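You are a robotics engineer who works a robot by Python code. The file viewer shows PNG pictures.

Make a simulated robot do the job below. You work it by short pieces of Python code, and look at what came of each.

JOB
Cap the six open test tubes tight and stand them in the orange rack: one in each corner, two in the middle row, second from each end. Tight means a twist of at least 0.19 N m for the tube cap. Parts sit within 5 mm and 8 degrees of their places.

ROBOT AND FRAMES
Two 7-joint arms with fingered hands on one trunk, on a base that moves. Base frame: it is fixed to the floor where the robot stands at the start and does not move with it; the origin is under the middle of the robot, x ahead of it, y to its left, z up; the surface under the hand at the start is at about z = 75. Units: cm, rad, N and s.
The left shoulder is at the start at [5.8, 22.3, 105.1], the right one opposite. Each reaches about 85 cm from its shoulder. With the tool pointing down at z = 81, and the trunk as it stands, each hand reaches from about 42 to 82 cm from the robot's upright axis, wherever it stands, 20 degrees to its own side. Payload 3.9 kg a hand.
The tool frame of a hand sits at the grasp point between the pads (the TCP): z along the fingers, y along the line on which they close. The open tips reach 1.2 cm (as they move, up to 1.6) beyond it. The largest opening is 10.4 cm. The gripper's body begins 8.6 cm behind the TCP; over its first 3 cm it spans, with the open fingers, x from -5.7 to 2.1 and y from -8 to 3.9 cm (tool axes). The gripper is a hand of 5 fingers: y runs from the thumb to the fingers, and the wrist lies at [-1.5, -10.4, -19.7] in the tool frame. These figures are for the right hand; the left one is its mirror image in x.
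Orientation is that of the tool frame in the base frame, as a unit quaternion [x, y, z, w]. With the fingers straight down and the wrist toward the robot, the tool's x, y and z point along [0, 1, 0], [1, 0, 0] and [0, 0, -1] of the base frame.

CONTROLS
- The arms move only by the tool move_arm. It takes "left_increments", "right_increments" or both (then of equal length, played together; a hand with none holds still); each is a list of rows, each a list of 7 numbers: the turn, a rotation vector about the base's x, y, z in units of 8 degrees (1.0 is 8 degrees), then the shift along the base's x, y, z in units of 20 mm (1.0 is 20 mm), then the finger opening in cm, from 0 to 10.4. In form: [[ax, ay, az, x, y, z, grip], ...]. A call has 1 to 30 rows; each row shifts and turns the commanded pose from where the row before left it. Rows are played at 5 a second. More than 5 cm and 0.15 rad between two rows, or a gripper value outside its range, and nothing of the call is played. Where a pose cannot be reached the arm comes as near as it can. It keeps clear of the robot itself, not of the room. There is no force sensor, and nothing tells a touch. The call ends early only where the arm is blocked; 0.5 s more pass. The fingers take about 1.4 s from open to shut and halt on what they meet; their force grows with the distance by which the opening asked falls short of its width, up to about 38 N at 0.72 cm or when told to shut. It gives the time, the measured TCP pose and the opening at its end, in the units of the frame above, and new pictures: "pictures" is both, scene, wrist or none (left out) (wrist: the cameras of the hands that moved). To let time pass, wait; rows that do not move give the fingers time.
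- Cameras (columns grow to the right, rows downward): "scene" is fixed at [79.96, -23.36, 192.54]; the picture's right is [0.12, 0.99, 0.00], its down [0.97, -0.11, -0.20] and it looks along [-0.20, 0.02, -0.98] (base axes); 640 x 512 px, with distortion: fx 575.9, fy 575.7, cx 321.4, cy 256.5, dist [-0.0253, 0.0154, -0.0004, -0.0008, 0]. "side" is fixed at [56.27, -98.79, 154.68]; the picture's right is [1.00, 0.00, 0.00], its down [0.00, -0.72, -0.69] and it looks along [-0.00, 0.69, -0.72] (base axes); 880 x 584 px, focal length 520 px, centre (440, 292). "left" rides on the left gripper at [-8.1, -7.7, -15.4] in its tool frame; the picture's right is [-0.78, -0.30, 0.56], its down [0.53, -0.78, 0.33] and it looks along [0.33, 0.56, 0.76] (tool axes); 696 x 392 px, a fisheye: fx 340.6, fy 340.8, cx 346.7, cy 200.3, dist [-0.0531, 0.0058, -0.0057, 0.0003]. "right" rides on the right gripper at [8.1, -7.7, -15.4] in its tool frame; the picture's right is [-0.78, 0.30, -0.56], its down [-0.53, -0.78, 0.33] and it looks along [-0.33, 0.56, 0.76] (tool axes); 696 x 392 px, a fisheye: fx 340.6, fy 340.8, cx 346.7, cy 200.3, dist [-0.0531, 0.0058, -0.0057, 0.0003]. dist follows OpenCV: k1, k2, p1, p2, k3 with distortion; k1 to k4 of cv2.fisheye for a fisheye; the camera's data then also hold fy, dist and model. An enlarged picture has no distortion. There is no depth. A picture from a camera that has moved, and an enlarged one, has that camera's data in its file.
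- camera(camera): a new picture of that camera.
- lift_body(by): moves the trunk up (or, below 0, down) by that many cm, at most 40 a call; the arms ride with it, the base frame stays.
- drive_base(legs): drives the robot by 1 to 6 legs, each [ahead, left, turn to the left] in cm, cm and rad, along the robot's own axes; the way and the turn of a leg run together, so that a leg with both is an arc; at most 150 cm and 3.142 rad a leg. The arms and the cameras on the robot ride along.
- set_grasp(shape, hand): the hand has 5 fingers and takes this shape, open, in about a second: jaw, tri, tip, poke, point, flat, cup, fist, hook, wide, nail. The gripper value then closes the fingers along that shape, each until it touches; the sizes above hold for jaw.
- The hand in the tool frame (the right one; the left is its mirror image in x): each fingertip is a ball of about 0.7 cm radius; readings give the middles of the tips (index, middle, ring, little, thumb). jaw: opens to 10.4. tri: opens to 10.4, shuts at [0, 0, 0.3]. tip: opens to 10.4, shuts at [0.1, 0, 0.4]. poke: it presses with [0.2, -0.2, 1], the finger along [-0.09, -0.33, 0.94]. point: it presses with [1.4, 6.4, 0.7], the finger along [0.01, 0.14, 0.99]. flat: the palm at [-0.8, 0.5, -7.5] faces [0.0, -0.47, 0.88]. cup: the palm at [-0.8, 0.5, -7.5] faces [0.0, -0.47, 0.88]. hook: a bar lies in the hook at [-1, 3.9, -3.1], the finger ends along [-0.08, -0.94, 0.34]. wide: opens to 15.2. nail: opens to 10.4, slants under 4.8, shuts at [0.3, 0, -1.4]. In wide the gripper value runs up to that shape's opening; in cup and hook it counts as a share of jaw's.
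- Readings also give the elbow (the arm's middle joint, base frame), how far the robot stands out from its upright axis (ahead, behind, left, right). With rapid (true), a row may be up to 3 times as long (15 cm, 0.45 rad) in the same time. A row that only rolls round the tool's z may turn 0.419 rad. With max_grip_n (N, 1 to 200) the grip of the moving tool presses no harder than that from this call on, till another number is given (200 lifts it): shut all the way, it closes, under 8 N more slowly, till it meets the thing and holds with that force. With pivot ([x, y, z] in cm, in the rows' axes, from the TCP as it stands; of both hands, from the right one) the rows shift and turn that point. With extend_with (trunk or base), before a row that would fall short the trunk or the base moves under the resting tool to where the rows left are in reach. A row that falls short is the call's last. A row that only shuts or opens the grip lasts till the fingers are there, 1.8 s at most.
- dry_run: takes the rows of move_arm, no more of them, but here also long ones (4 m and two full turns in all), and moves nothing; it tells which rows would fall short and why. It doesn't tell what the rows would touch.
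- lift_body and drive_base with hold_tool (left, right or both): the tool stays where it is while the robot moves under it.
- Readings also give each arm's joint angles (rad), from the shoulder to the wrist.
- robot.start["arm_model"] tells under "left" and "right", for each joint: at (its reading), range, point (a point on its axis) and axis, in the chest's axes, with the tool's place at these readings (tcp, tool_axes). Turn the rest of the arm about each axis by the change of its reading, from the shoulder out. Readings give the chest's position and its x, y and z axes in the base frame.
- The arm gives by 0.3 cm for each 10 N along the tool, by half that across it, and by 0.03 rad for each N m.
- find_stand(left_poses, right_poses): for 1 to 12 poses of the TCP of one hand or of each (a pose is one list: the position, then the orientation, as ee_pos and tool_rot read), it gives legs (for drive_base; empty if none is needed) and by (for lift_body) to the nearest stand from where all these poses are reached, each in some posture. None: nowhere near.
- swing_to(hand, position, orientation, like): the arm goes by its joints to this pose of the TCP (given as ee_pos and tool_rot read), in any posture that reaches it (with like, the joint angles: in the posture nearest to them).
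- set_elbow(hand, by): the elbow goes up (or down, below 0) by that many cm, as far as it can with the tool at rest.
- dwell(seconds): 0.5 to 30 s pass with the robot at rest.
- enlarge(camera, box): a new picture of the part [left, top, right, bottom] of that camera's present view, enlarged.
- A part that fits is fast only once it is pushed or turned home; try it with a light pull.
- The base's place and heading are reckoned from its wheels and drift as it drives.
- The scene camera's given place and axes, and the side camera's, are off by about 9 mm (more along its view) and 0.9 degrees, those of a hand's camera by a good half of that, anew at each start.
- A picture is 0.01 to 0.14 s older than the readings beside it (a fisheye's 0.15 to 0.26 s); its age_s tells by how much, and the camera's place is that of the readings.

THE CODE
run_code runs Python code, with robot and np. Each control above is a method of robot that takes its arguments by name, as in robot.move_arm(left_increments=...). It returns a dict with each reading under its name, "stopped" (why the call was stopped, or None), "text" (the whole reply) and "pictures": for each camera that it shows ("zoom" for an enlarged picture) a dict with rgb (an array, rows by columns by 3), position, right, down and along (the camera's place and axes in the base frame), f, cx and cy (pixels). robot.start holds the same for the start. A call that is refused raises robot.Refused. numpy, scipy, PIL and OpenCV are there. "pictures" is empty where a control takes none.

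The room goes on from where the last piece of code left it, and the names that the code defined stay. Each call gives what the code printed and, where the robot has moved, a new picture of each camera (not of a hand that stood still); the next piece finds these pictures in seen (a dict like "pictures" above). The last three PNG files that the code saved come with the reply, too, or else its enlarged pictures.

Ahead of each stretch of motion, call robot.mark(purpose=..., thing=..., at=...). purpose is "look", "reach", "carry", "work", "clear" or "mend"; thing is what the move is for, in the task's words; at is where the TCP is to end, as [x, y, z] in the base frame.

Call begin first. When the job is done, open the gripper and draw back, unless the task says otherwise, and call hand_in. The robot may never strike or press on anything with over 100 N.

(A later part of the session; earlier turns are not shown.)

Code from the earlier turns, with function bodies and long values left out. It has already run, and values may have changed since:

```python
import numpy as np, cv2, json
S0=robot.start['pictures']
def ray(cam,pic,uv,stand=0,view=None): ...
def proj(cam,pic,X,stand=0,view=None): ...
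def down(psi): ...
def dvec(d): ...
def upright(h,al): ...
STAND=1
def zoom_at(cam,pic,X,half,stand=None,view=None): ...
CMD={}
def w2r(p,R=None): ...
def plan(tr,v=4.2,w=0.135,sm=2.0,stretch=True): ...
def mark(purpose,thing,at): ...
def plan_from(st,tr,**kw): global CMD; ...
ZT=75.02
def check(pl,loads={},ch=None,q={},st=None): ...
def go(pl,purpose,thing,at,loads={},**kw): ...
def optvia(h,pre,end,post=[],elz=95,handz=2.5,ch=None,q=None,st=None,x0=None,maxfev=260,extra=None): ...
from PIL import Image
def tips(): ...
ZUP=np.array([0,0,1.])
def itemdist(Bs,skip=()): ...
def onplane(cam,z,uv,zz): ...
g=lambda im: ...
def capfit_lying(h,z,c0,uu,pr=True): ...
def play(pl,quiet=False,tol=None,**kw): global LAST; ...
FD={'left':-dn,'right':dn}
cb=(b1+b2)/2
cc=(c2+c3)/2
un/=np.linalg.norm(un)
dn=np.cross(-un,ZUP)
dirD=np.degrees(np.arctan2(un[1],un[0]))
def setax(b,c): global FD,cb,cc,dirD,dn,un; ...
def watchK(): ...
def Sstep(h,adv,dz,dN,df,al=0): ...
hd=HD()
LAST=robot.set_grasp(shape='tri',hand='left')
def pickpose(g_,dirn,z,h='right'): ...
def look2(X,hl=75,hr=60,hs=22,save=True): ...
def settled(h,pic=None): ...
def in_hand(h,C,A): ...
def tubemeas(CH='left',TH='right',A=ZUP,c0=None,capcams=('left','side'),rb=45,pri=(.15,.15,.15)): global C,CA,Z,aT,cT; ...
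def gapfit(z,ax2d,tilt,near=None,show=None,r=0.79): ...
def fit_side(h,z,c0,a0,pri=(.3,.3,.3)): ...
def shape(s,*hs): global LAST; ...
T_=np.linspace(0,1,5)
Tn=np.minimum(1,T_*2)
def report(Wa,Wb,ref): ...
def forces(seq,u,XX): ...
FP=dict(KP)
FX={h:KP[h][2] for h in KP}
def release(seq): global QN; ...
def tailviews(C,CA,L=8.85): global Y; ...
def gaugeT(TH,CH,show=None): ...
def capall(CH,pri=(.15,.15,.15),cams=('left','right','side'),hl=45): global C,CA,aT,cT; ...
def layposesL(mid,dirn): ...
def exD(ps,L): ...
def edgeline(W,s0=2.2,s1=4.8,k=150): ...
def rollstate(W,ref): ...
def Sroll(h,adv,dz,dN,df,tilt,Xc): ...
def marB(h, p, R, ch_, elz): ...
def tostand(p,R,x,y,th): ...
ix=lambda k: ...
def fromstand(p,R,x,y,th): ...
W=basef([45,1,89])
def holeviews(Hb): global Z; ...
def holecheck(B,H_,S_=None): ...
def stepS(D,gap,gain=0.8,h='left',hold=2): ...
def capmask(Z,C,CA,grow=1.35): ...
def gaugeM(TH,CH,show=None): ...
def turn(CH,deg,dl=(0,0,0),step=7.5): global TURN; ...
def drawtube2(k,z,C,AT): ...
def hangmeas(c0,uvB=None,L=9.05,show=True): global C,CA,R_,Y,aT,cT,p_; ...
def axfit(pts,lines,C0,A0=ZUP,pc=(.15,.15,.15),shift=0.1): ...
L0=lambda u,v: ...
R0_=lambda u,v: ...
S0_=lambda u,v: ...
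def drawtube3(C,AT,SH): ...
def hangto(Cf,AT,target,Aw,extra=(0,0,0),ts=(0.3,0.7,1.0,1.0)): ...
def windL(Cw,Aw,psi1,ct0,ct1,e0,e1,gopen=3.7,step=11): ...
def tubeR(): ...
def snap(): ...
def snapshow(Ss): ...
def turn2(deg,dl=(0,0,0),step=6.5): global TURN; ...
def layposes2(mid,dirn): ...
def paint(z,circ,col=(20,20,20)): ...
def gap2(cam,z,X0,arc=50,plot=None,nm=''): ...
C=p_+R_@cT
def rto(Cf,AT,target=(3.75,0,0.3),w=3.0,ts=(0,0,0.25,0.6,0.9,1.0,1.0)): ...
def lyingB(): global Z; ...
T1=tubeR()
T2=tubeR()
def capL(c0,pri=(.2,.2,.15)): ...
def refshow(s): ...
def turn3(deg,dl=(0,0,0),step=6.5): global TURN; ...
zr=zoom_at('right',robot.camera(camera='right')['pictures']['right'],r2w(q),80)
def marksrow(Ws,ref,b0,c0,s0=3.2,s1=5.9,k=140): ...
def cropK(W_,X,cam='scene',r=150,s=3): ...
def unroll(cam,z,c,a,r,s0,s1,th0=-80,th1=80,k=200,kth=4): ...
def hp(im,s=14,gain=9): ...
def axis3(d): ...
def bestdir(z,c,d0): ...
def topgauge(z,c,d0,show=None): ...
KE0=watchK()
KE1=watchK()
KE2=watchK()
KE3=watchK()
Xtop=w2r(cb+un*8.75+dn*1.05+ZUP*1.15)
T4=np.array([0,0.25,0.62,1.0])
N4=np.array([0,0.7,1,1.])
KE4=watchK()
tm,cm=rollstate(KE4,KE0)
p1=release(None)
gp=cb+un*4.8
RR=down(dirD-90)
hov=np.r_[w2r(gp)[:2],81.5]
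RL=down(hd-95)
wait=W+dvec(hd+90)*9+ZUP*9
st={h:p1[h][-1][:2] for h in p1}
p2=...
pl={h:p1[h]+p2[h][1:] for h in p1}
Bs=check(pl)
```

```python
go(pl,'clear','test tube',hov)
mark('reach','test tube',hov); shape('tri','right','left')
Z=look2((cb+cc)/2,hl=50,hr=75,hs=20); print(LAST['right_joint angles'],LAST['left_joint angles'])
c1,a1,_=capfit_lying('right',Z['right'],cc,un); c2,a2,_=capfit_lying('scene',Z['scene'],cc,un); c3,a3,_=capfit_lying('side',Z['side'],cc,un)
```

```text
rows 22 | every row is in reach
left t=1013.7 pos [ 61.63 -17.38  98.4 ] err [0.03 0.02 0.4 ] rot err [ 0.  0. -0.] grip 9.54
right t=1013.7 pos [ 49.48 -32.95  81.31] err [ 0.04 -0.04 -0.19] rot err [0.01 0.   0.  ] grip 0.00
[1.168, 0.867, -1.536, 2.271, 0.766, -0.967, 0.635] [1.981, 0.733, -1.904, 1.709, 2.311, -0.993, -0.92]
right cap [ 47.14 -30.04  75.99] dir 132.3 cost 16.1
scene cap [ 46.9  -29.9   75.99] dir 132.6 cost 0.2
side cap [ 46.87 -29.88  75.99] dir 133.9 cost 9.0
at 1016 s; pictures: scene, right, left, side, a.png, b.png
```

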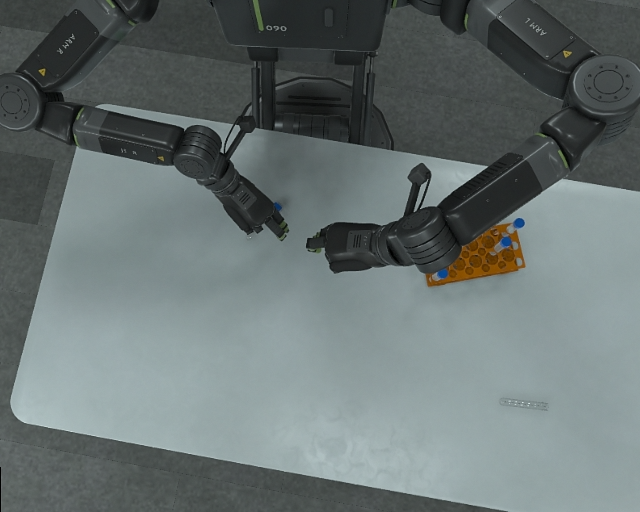

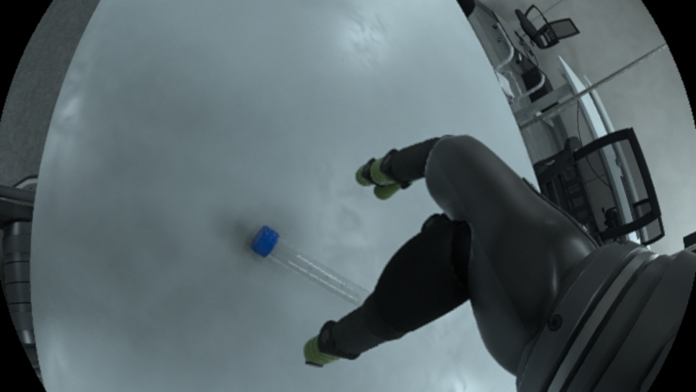

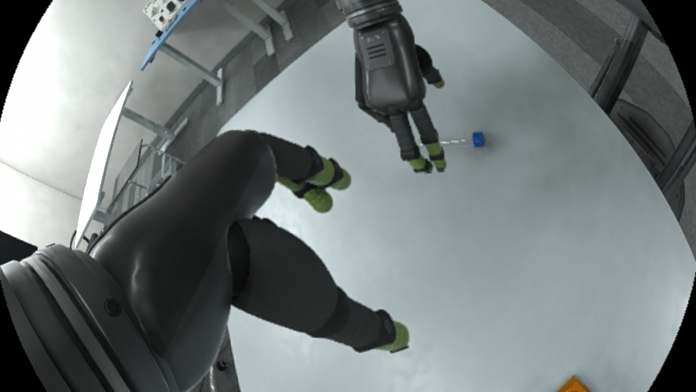

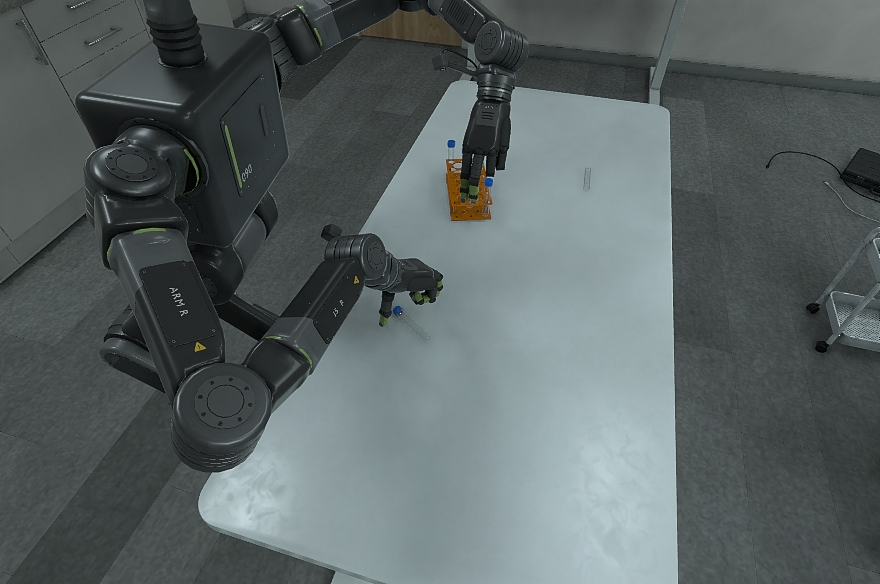

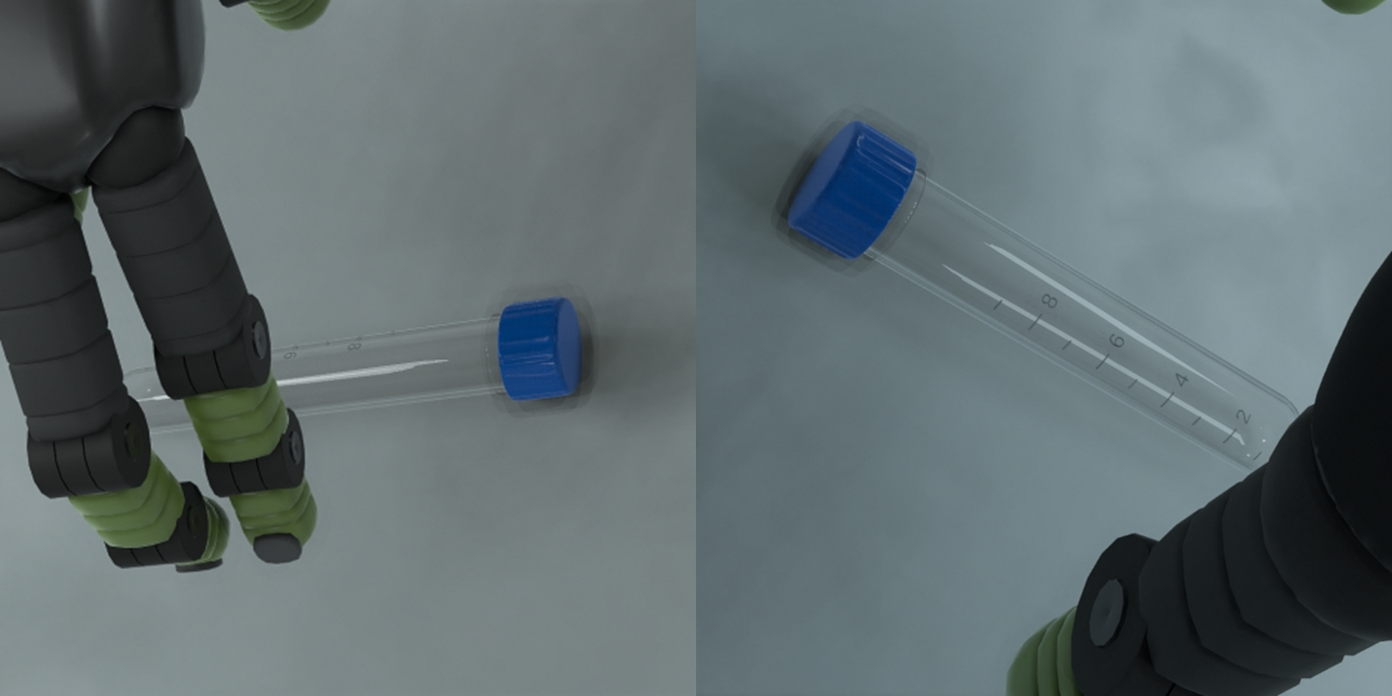

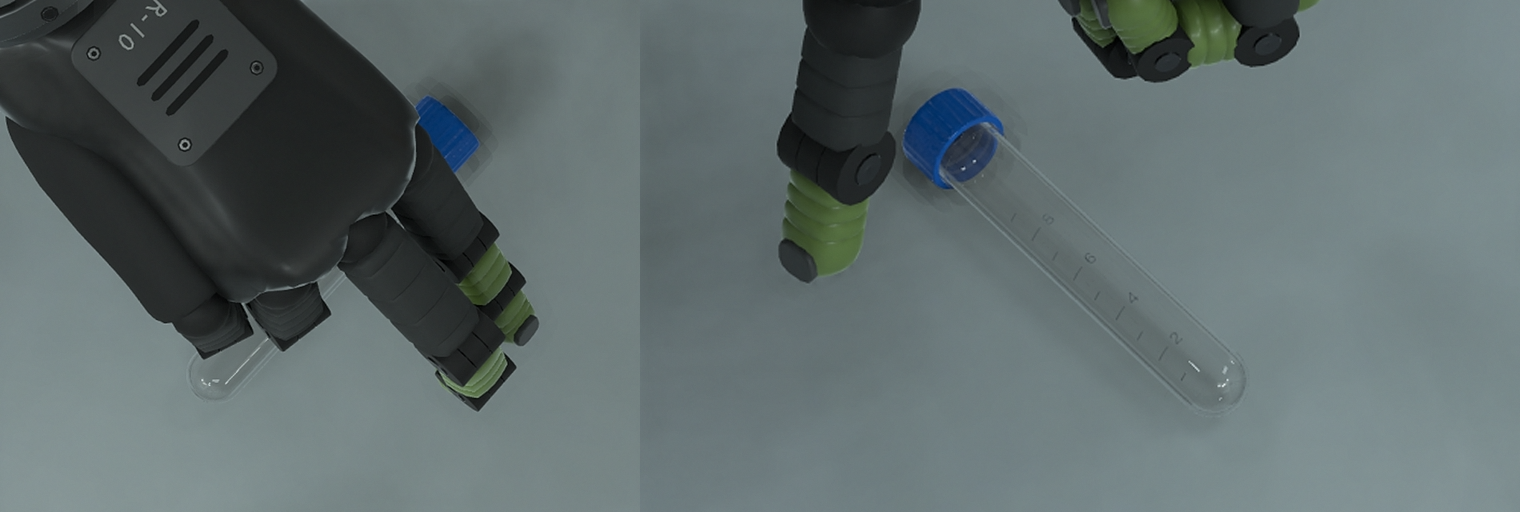

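```python
sh=[]; gapfit(Z['right'],np.array([.83,.56]),15,r=0.855,show=sh); gapfit(Z['left'],np.array([-1,.08]),20,r=0.855,show=sh)
b1=onplane('right',Z['right'],(1262-696,430),ZT+0.775); b2=onplane('scene',Z['scene'],(217,372),ZT+0.775); b3=onplane('side',Z['side'],(1213-640,381+36),ZT+0.775); b1=c1+(b1-c1)/np.linalg.norm(b1-c1)*8.78; print(b1,b2,b3)
setax(b1*0.7+(b2+b3)*0.15,c1*0.7+(c2+c3)*0.15)
pg,Rg=pickpose(cb+un*4.8,dirD,76.25); pg=pg+[-0.03,0,0.12]
pl=plan({'right':[(pg+ZUP*2.6,Rg,3.6,5),(pg+ZUP*0.4,Rg,3.1,2),(pg,Rg,3.0,2)],'left':[(*CMD['left'],3.8,6)]},sm=1.5,stretch=False); Bs=check(pl); itemdist(Bs)
go(pl,'reach','test tube',pg); p_,R_=settled('right'); print(p_,R_.T@(cb+un*4.8+ZUP*0.11-p_))
z=zoom_at('right',robot.camera(camera='right')['pictures']['right'],cb+un*6,60); Image.fromarray(g(z['rgb'])).save('a.png'); c4,a4,_=capfit_lying('right',z,cc,un); print(R_.T@(c4-p_),R_.T@a4)
gapfit(z,np.array([.83,.56]),15,r=0.855,show=sh); Image.fromarray(np.hstack(sh)).save('b.png')
```

```text
collar line 0.828 below cap centre; tilt 12 cost 3 score 126
collar line 0.788 below cap centre; tilt 15 cost 4 score 82
[ 53.01 -36.57  75.79] [ 52.67 -36.36  75.8 ] [ 52.72 -36.44  75.8 ]
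tail [ 52.92 -36.52] cap [ 47.06 -30.  ] len 8.76 dir 131.9
left: arm-table 36.2 hand-table 21.8 rack 16.1(row 0) joint margin 0.55(j5) maxdq 0.00 ikerr 0.000 end q [ 1.97  0.73 -1.91  1.71  2.31 -0.99 -0.92] elbow [ 50.  18. 121.]
right: arm-table 16.4 hand-table 0.2 rack 26.0(row 0) joint margin 0.24(j4) maxdq 0.03 ikerr 0.000 end q [ 1.06  0.85 -1.57  2.18  0.62 -0.87  0.64] elbow [ 30. -68. 101.]
left-right clearance [11.1 11.4 12.  12.6 13.3 14.  14.8 15.7 16.2 16.3 16.4 16.4]
left to loose parts 41.5 (row 0)
right to loose parts 53.2 (row 0)
rows 11 | every row is in reach
right t=1018.4 pos [ 49.5  -32.65  76.14] err [-0.04  0.07 -0.23] rot err [-0.    0.    0.01] grip 3.00
left t=1018.4 pos [ 61.63 -17.36  98.38] err [0.03 0.04 0.38] rot err [ 0.  0. -0.] grip 3.80
[ 49.87 -32.74  76.09] [-0.04 -0.27  0.18]
right cap [ 47.04 -30.    75.99] dir 132.8 cost 27.5
[ 3.93 -0.25  0.1 ] [ 1.   -0.01  0.  ]
collar line 0.828 below cap centre; tilt 15 cost 9 score 89
at 1018 s; pictures: scene, right, left, side, a.png, b.png
```

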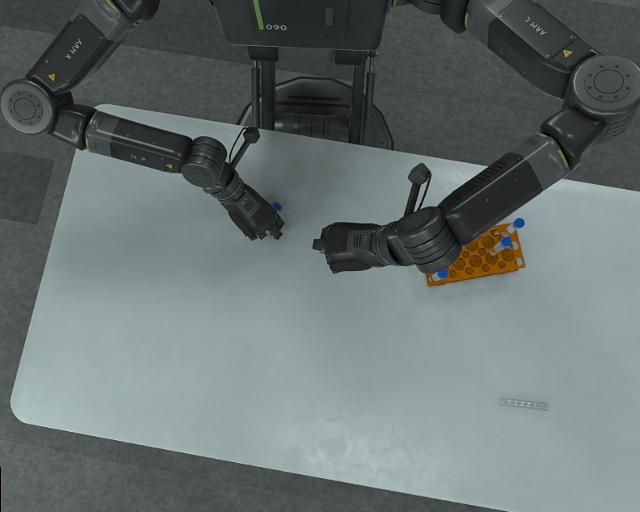

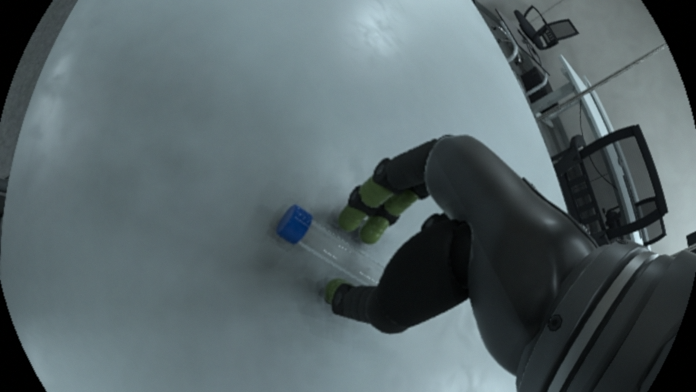

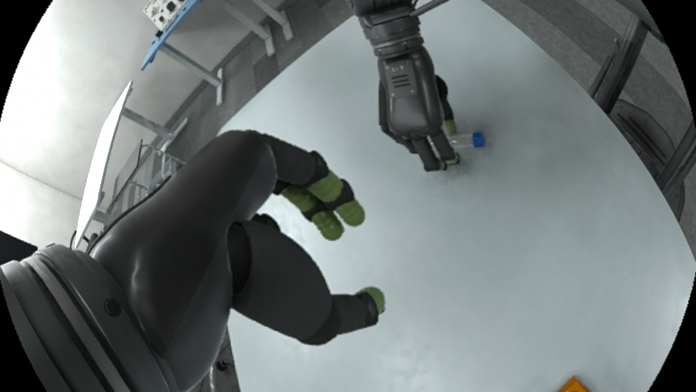

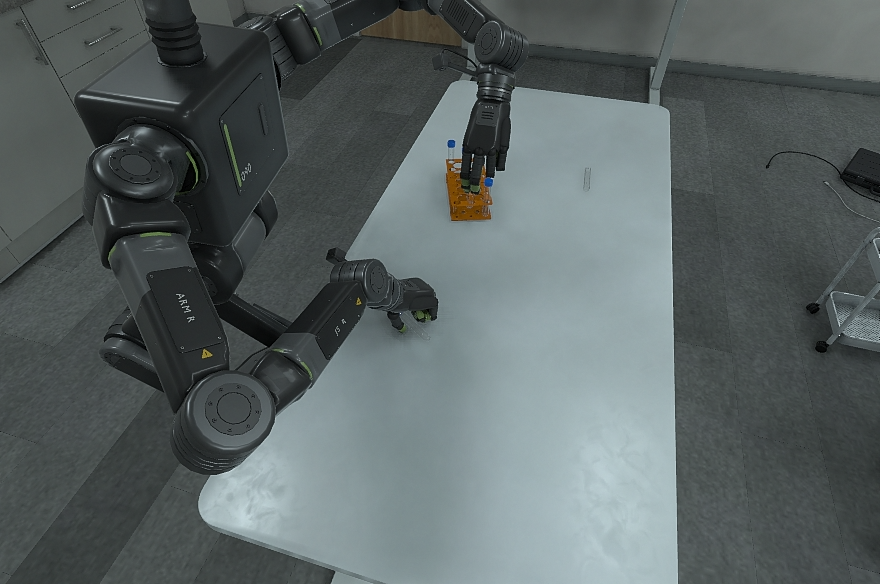

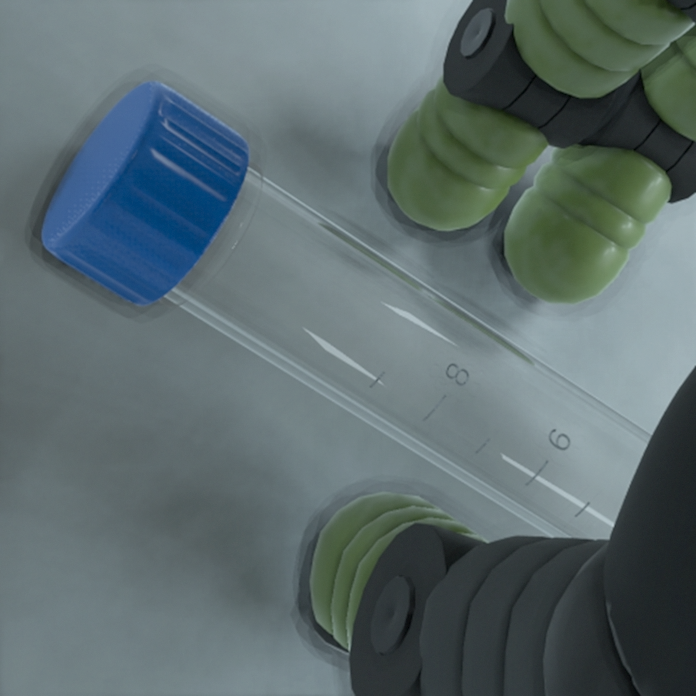

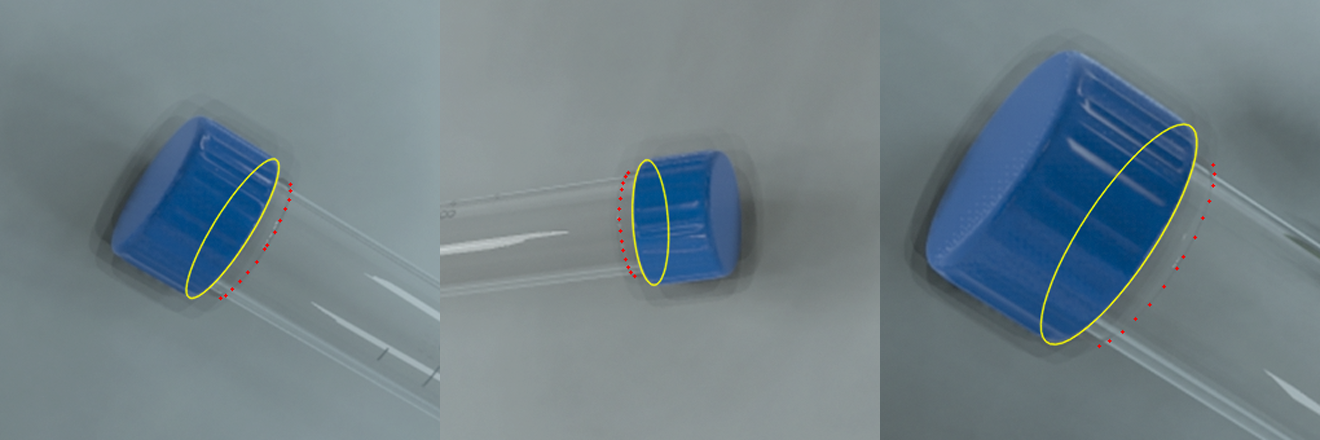

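```python
p,R=CMD['right']; q=p+R@np.array([0,-0.14,0])+ZUP*0.15
mark('reach','test tube',q); play({'right':[(p,R,3.0),(q,R,2.6),(q,R,0.0)]},max_grip_n=8); tips(); p_,R_=settled('right'); print(p_)
T3=tubeR(); Image.fromarray(np.hstack([g(T1['rgb']),g(T3['rgb'])])).save('a.png')
TG=np.array([0,-0.1,0.35]); LOADR={'right':((4.2,-.1,.35),(-5,-.1,.35))}; p,R=CMD['right']; RU=upright('right',hd+120); pU=W-RU@TG
wr=optvia('right',[(p+ZUP*0.5,R,0.0,2),(p+ZUP*3.0,R,0.0,2)],(pU,RU,0.0),elz=88,maxfev=80)
CT=np.array([0,0.13,0.15]); RL=down(hd-95); pLh=W+ZUP*(3.9+2.6)-RL@CT
pl=plan({'right':wr,'left':[(None,None,3.8,10),(pLh+ZUP*2,RL,3.8,7),(pLh,RL,3.6,2)]},sm=2); Bs=check(pl,loads=LOADR); itemdist(Bs)
```

```text
right t=1020.4 pos [ 49.45 -32.72  76.25] err [ 0.02  0.09 -0.27] rot err [0.   0.   0.01] grip 1.83
left w 3.84 [[-0.9, 2.61, 0.4], [0.9, 2.67, 0.38], [0.01, -2.75, 0.27]]
right w 1.83 [[0.93, 1.38, 0.33], [-0.8, 1.34, 0.26], [0.1, -1.28, 0.15]]
[ 49.61 -32.83  76.3 ]
right via [ 0.04  0.05 -0.11 -0.2   0.26 -0.09] cost 0.40
left: arm-table 35.8 hand-table 19.5 rack 18.5(row 0) joint margin 0.56(j5) maxdq 0.03 ikerr 0.000 end q [ 1.93  0.5  -1.92  1.65  2.27 -0.84 -0.79] elbow [ 53.  11. 122.]
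right: arm-table 8.0 hand-table 0.1 rack 24.6(row 21) joint margin 0.29(j4) maxdq 0.15 ikerr 0.000 end q [ 0.69  0.55 -0.91  1.42  2.46 -0.83 -0.11] elbow [ 30. -61.  91.]
left-right clearance [16.4 16.4 16.3 16.1 15.6 15.  14.2 13.4 12.8 12.5 12.2 11.7 10.5  9.4  9.2  7.8  6.4  5.2  4.2  2.8  1.8  1.5]
left to loose parts 43.8 (row 0)
right to loose parts 47.6 (row 21)
at 1020 s; pictures: scene, right, side, a.png
```

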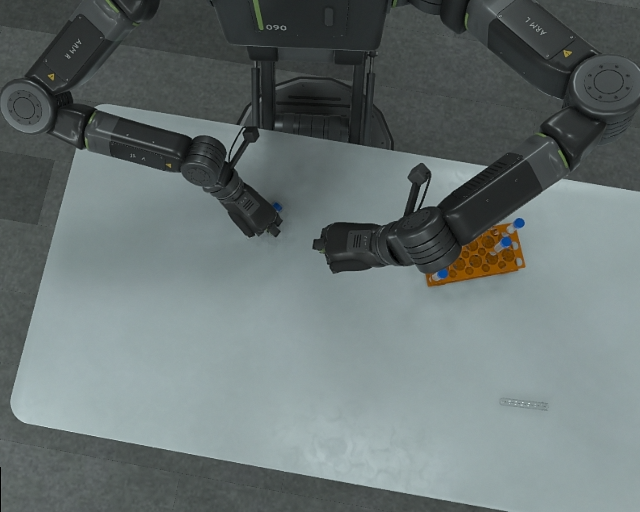

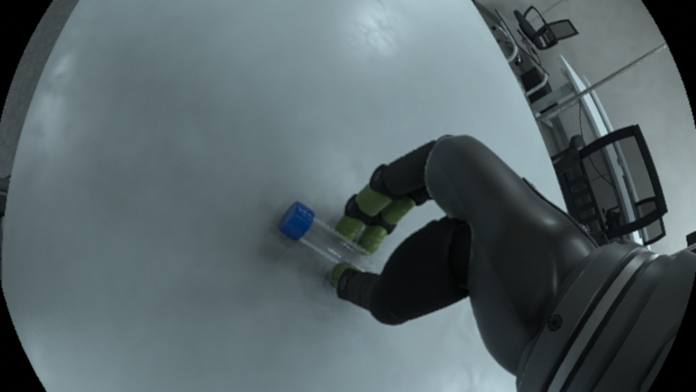

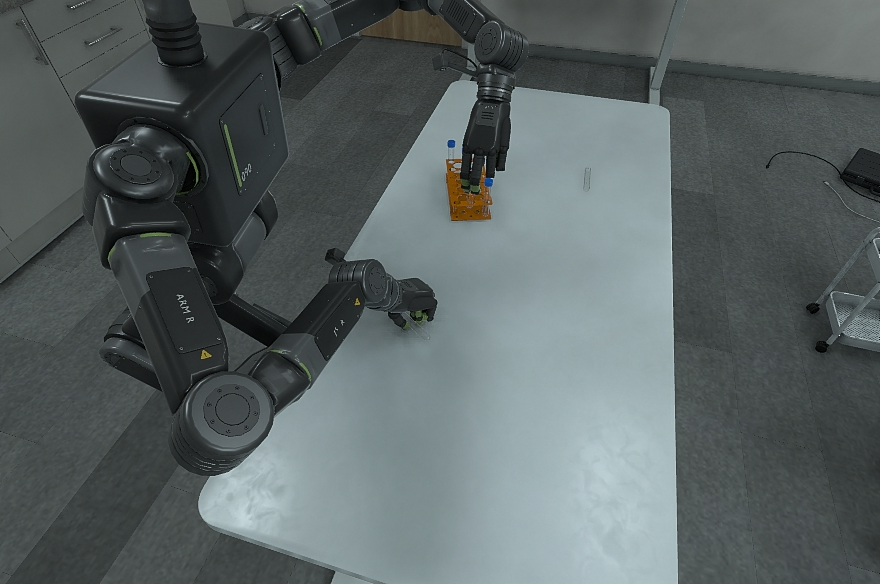

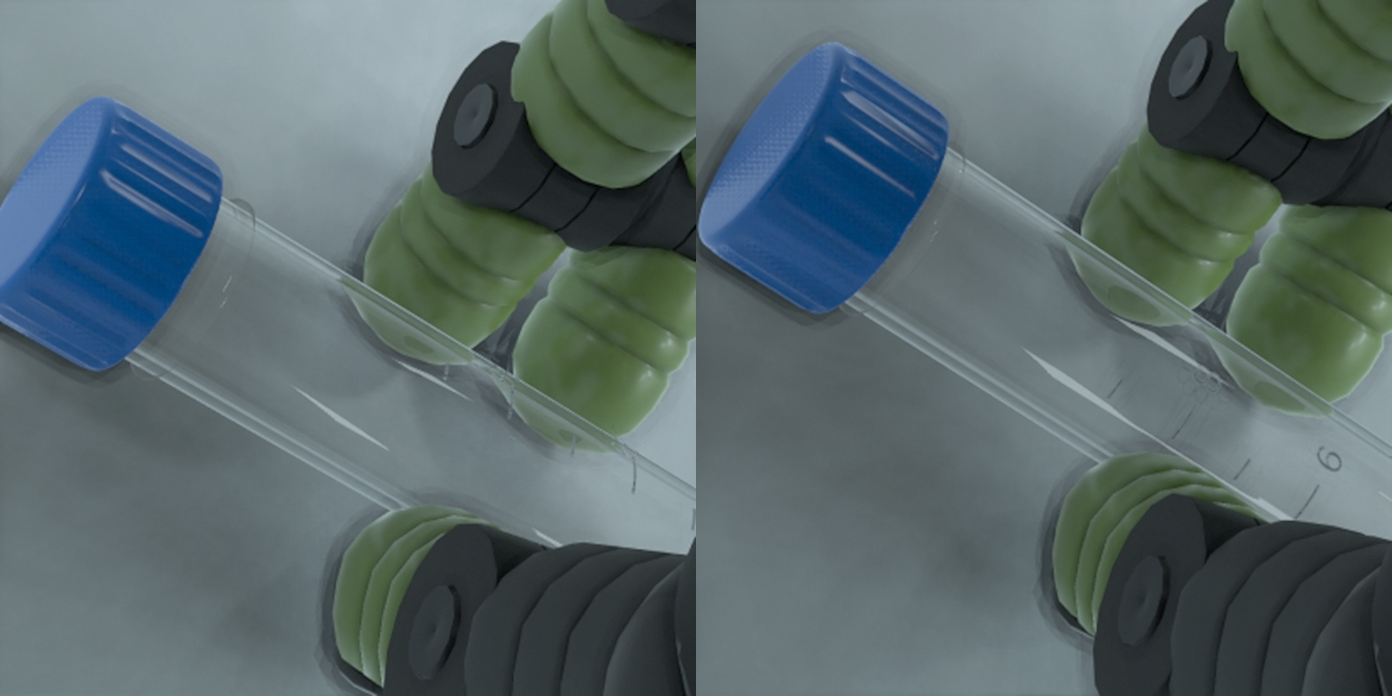

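```python
p,R=CMD['right']; mark('carry','test tube',p+ZUP*0.6); play({'right':[(p,R,0.0),(p+ZUP*0.15,R,0.0),(p+ZUP*0.35,R,0.0),(p+ZUP*0.6,R,0.0),(p+ZUP*0.6,R,0.0)]}); tips()
T4_=tubeR(); Image.fromarray(np.hstack([g(T2['rgb']),g(T4_['rgb'])])).save('a.png')
```

```text
right t=1021.3 pos [ 49.54 -32.85  76.85] err [ 0.11 -0.04 -0.27] rot err [-0.   -0.    0.01] grip 1.80
left w 3.84 [[-0.9, 2.61, 0.4], [0.9, 2.67, 0.38], [0.01, -2.75, 0.27]]
right w 1.80 [[0.85, 1.41, 0.36], [-0.8, 1.34, 0.26], [0.1, -1.28, 0.15]]
at 1021 s; pictures: scene, right, side, a.png
```

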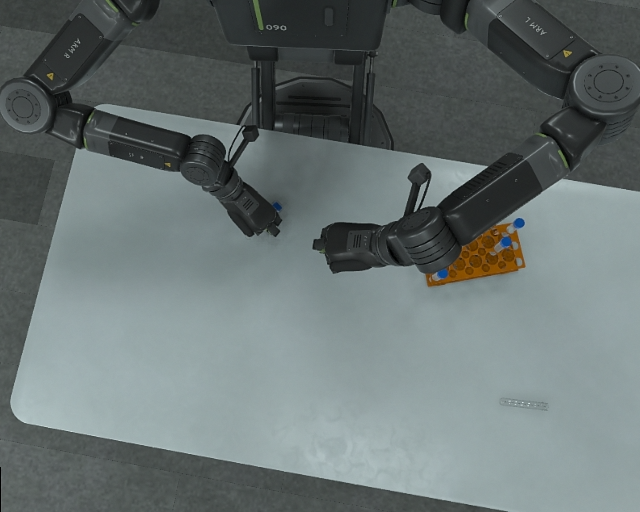

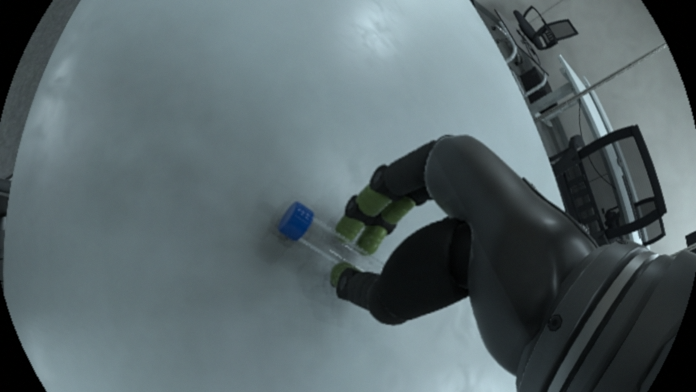

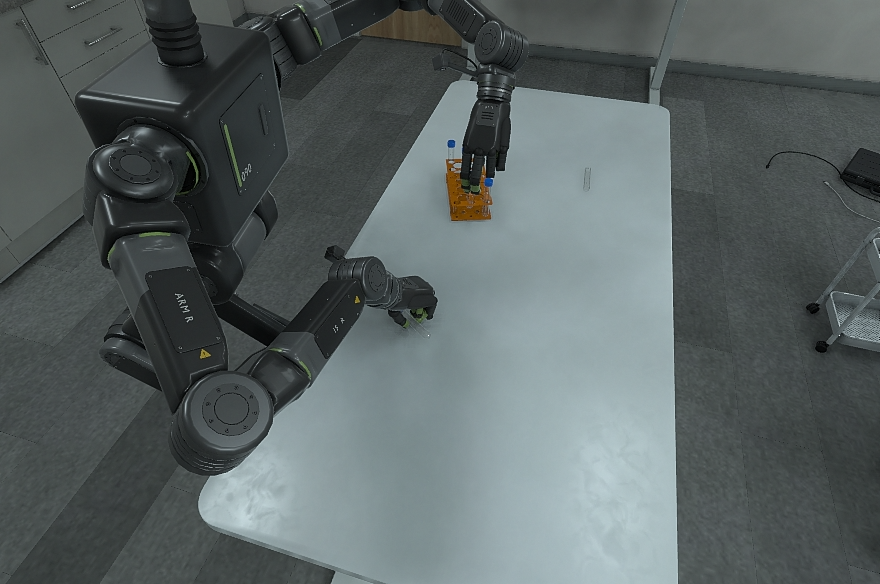

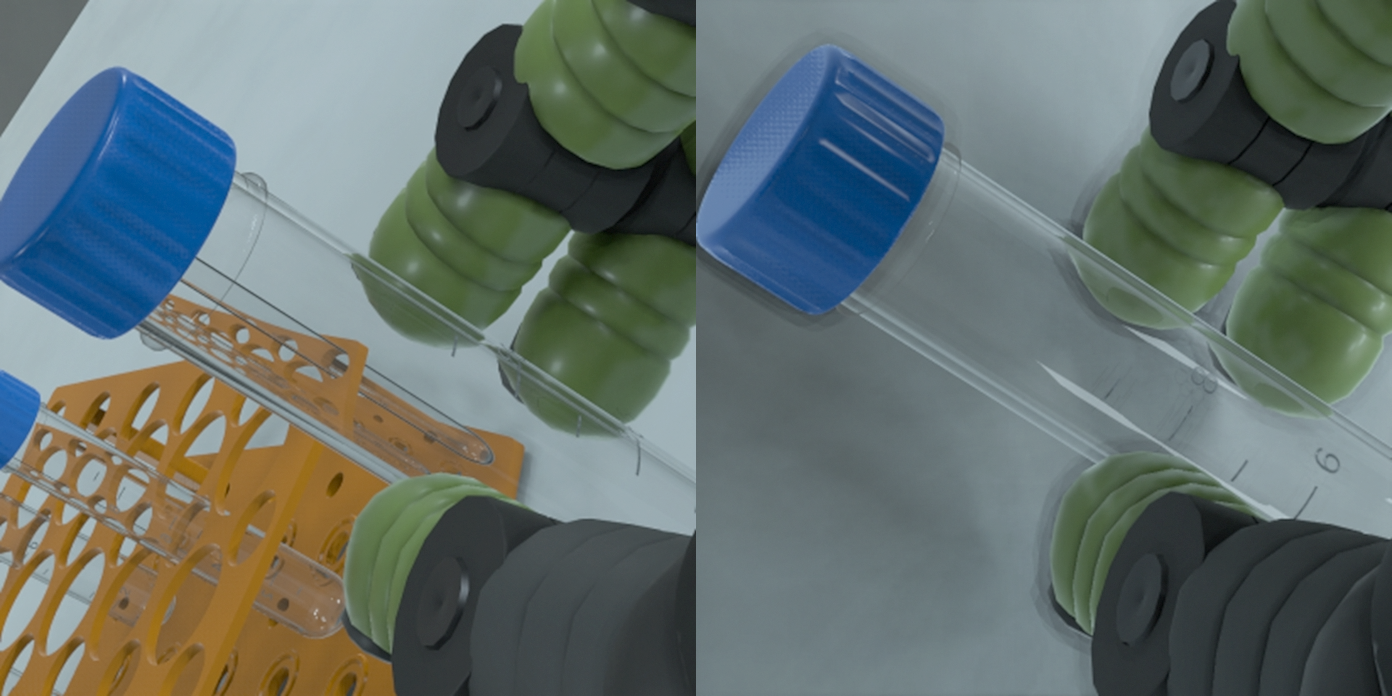

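```python
p,R=CMD['right']; wr2=[(p+ZUP*2.4,R,0.0,2)]+wr[2:]
pl=plan({'right':wr2,'left':[(None,None,3.8,8),(pLh+ZUP*2,RL,3.8,7),(pLh,RL,3.6,2)]},sm=2); Bs=check(pl,loads=LOADR)
go(pl,'carry','test tube',pU); tips(); print(LAST['right_joint angles'])
cT=np.array([0,0.13,2.75]); A2=tubemeas(pri=(.4,.4,.4),rb=45); x_,a_=in_hand('right',C,A2)
sh=[]; gapfit(Z['right'],np.array([.87,.49]),15,show=sh,r=0.855); gapfit(Z['side'],np.array([0,1.]),47,show=sh,r=0.855); gaugeT('right','left',sh); Image.fromarray(np.hstack(sh)).save('b.png')
```

```text
left: arm-table 35.8 hand-table 19.5 rack 18.5(row 0) joint margin 0.56(j5) maxdq 0.03 ikerr 0.000 end q [ 1.93  0.5  -1.92  1.65  2.27 -0.84 -0.79] elbow [ 53.  11. 122.]
right: arm-table 8.0 hand-table 0.7 rack 24.6(row 19) joint margin 0.29(j4) maxdq 0.14 ikerr 0.000 end q [ 0.69  0.55 -0.91  1.42  2.46 -0.83 -0.11] elbow [ 30. -61.  91.]
left-right clearance [16.1 15.9 15.5 14.8 14.1 13.3 12.8 12.4 12.2 11.7 10.4  9.5  9.2  7.7  6.3  5.2  4.1  2.8  1.8  1.5]
rows 19 | every row is in reach
right t=1025.8 pos [ 60.31 -26.54  88.86] err [-0.08  0.04 -0.14] rot err [0.01 0.   0.  ] grip 1.80
left t=1025.8 pos [ 60.51 -26.23  95.96] err [ 0.31 -0.07  0.31] rot err [ 0. -0. -0.] grip 3.71
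left w 3.71 [[-1.0, 2.43, 0.46], [0.9, 2.67, 0.38], [0.0, -2.62, 0.32]]
right w 1.80 [[0.85, 1.41, 0.36], [-0.8, 1.34, 0.26], [0.1, -1.28, 0.15]]
[0.684, 0.55, -0.902, 1.424, 2.45, -0.829, -0.106]
cap centre [-0.24 -0.03  3.06] +- [0.03 0.03 0.08] tilt deg (x,y) [1.6 1.4] +- [1.4 1.6] shifts [ 0.   -0.    0.03  0.18] cost 4.8
tube axis deg [ 1.2 -6. ] resid [ 0.4 -4.6  7.1] offsets px [np.float64(18.25), np.float64(19.5), np.float64(4.75)]
tube in right [ 0.   -0.01  0.96] axis [ 0.99 -0.02 -0.1 ] cap at x=4.30
collar line 0.888 below cap centre; tilt -7 cost 1220 score 95
collar line 0.828 below cap centre; tilt 43 cost 1 score 473
Traceback (most recent call last):
  File "code731", line 5, in <module>
    sh=[]; gapfit(Z['right'],np.array([.87,.49]),15,show=sh,r=0.855); gapfit(Z['side'],np.array([0,1.]),47,show=sh,r=0.855); gaugeT('right','left',sh); Image.fromarray(np.hstack(sh)).save('b.png')
                                                                                                                             ~~~~~~^^^^^^^^^^^^^^^^^^^
  File "code491", line 3, in gaugeT
    return gapfit(z,ax,14,near=u[0],show=show,r=0.855)
  File "code368", line 4, in gapfit
    pts,fr=capcontour(z,u,60); f,cx,cy=z['f'],z['cx'],z['cy']; pr=lambda X:X[:,:2]/X[:,2:]*f+[cx-.5,cy-.5]
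    ^^^^^^
TypeError: cannot unpack non-iterable NoneType object
at 1026 s; pictures: scene, right, left, side, a.png
```

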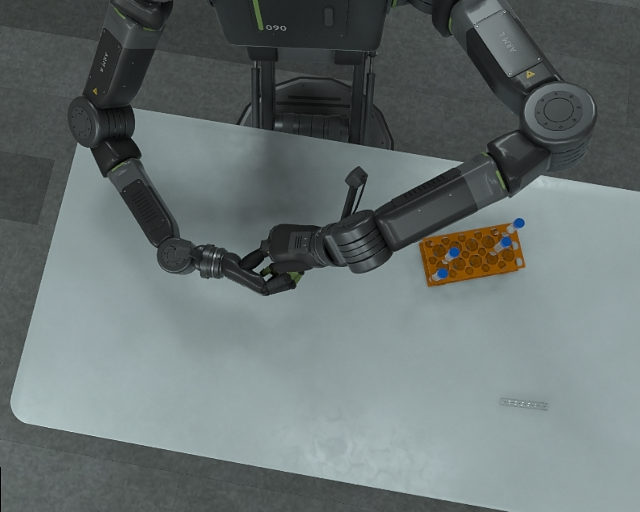

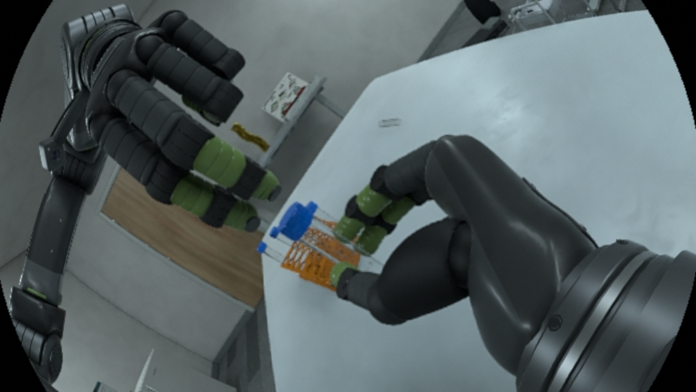

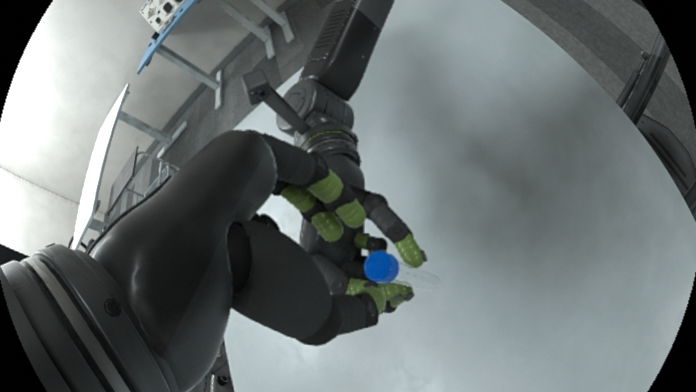

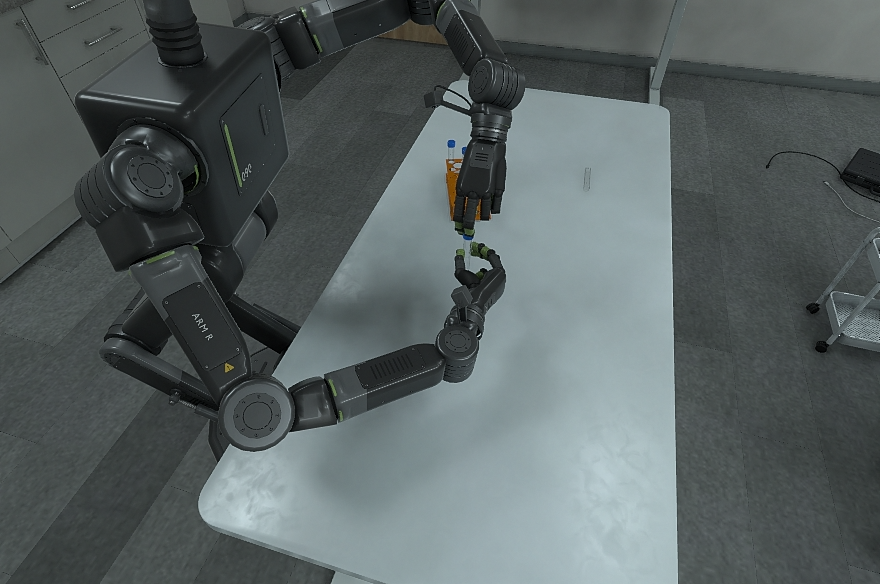

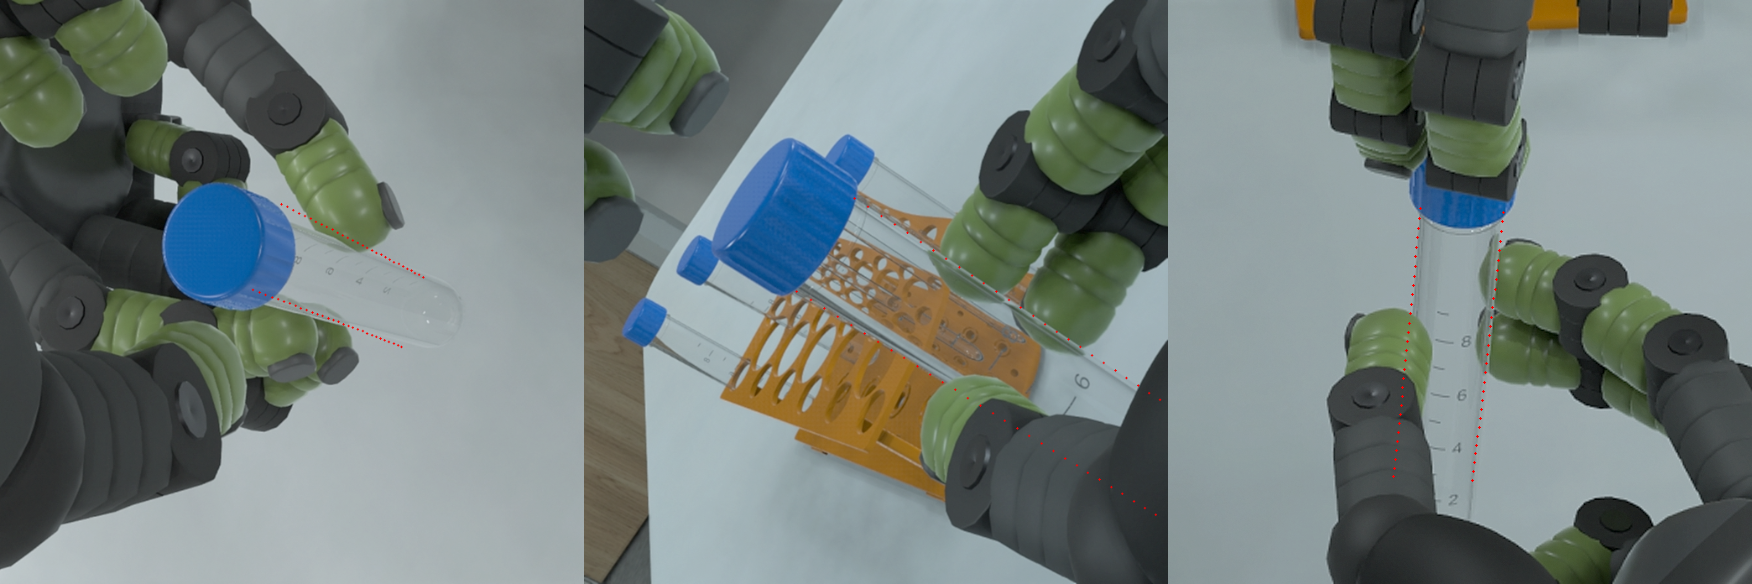

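```python
k=696/584; picR=robot.camera(camera='right')['pictures']['right']
def maskz(z,circ):
    cs=[]
    for (x,y,r) in circ:
        o,d=ray('right',Z['right'],(x*k,y*k),STAND); u=proj('right',z,np.array([o+d*30]),STAND)[0]; cs.append((u[0],u[1],r*k*z['f']/Z['right']['f']))
    return paint(z,cs)
circ=[(268,156,30),(111,259,27),(60,322,30)]
zm=maskz(Z['right'],circ); cH,aH=fit_side('right',zm,(3.9,-0.05,0.2),(1,0,0)); pr_,Rr_=settled('right'); Xc=pr_+Rr_@cH; print(Xc,np.degrees((Rr_@aH)[:2]),C)
sh=[]; gapfit(zm,np.array([.85,.52]),15,show=sh,r=0.855); ZB={}
for hl in(48,40,32):
    z=zoom_at('right',picR,Xc-ZUP*0.5,hl); ZB[hl]=z; gapfit(maskz(z,circ),np.array([.85,.52]),15,show=sh,r=0.855)
for hl in(30,19,14):
    z=zoom_at('side',S0['side'],C-ZUP*1.0,hl); gapfit(z,np.array([0,1.]),47,show=sh if hl==19 else None,r=0.855)
Image.fromarray(np.hstack(sh)[:,:1980]).save('b.png'); Image.fromarray(g(ZB[32]['rgb'])).save('a.png')
```

```text
cap in right [3.88 0.05 0.28] axis [ 1.    0.02 -0.01] cost 3.1
[ 60.57 -26.37  92.58] [ 1.46 -0.63] [ 60.35 -26.19  93.  ]
collar line 0.828 below cap centre; tilt 14 cost 6 score 205
collar line 0.828 below cap centre; tilt 14 cost 13 score 214
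collar line 0.828 below cap centre; tilt 14 cost 18 score 208
collar line 0.828 below cap centre; tilt 14 cost 17 score 215
collar line 0.828 below cap centre; tilt 44 cost 1 score 479
collar line 0.812 below cap centre; tilt 43 cost 2 score 493
collar line 0.816 below cap centre; tilt 43 cost 2 score 458
at 1026 s; pictures: b.png, a.png
```

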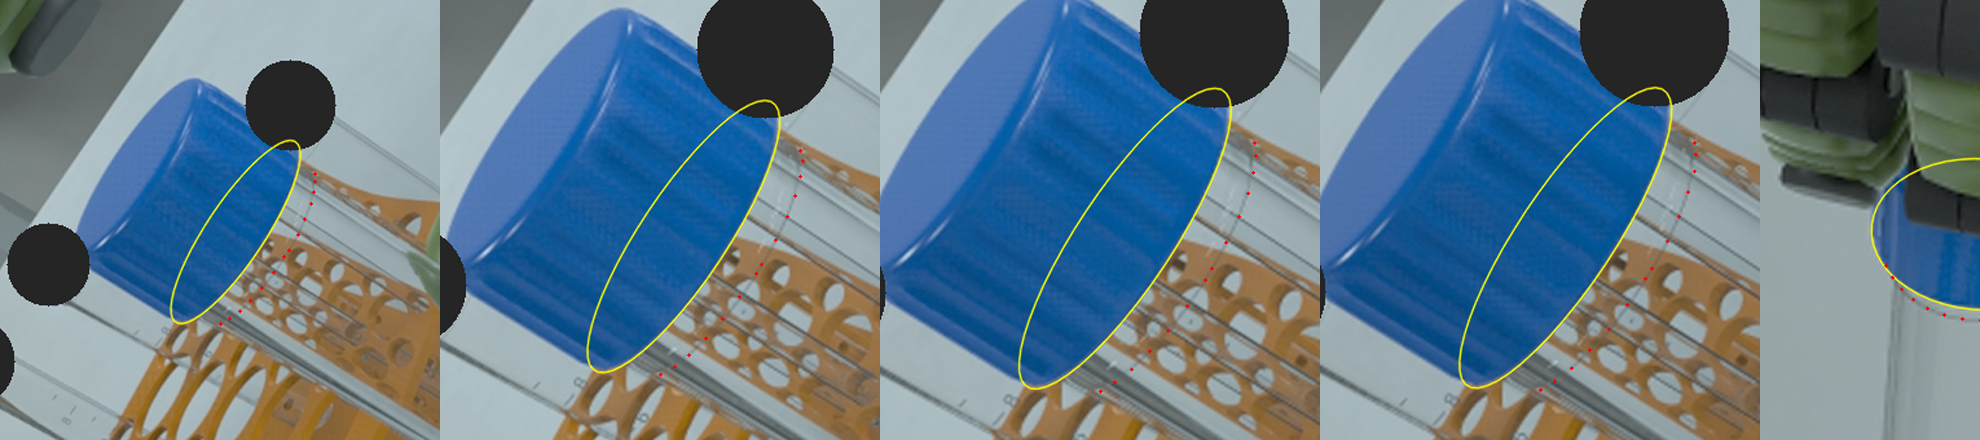

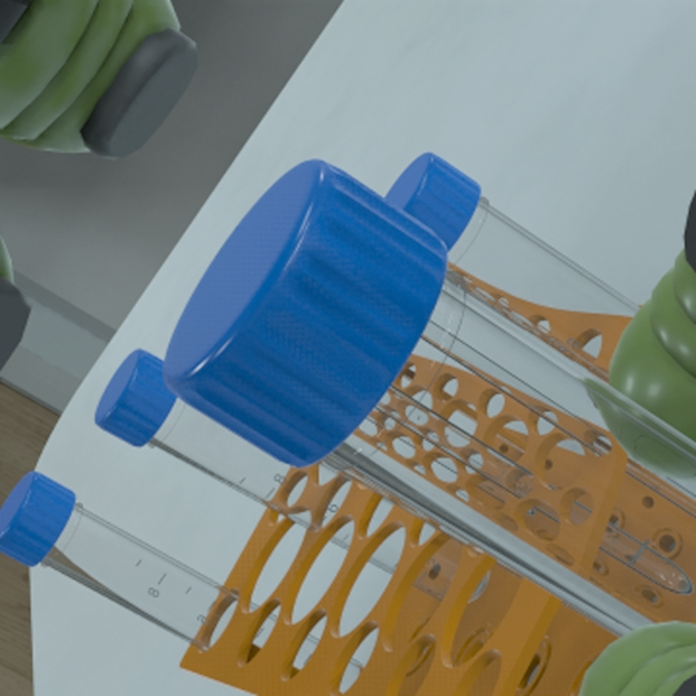

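```python
cA,aA,_=capfit_lying('right',zr,np.array([48.81,-28.85,76]),dvec(115.5)); cB_,aB,_=capfit_lying('right',T3,np.array([47.1,-29.95,76]),dvec(132))
rows=[]
for z_,c,a in((zr,cA,aA),(T3,cB_,aB)):
    d=np.degrees(np.arctan2(a[1],a[0])); a=axis3(d); print(d)
    rows.append(np.hstack([hp(unroll('right',z_,c,a,0.775,-5.3,-0.7,-70,110,k=200,kth=4),gain=7),hp(unroll('right',z_,c,a,0.982,-1.2,0.8,-70,110,k=400,kth=4),s=30,gain=7)]))
Image.fromarray(np.vstack(rows)).save('a.png')
```

```text
right cap [ 48.81 -28.85  75.99] dir 115.8 cost 21.6
right cap [ 47.11 -29.91  75.99] dir 133.6 cost 81.4
115.78798113451752
133.61909157468
at 1026 s; pictures: a.png
```

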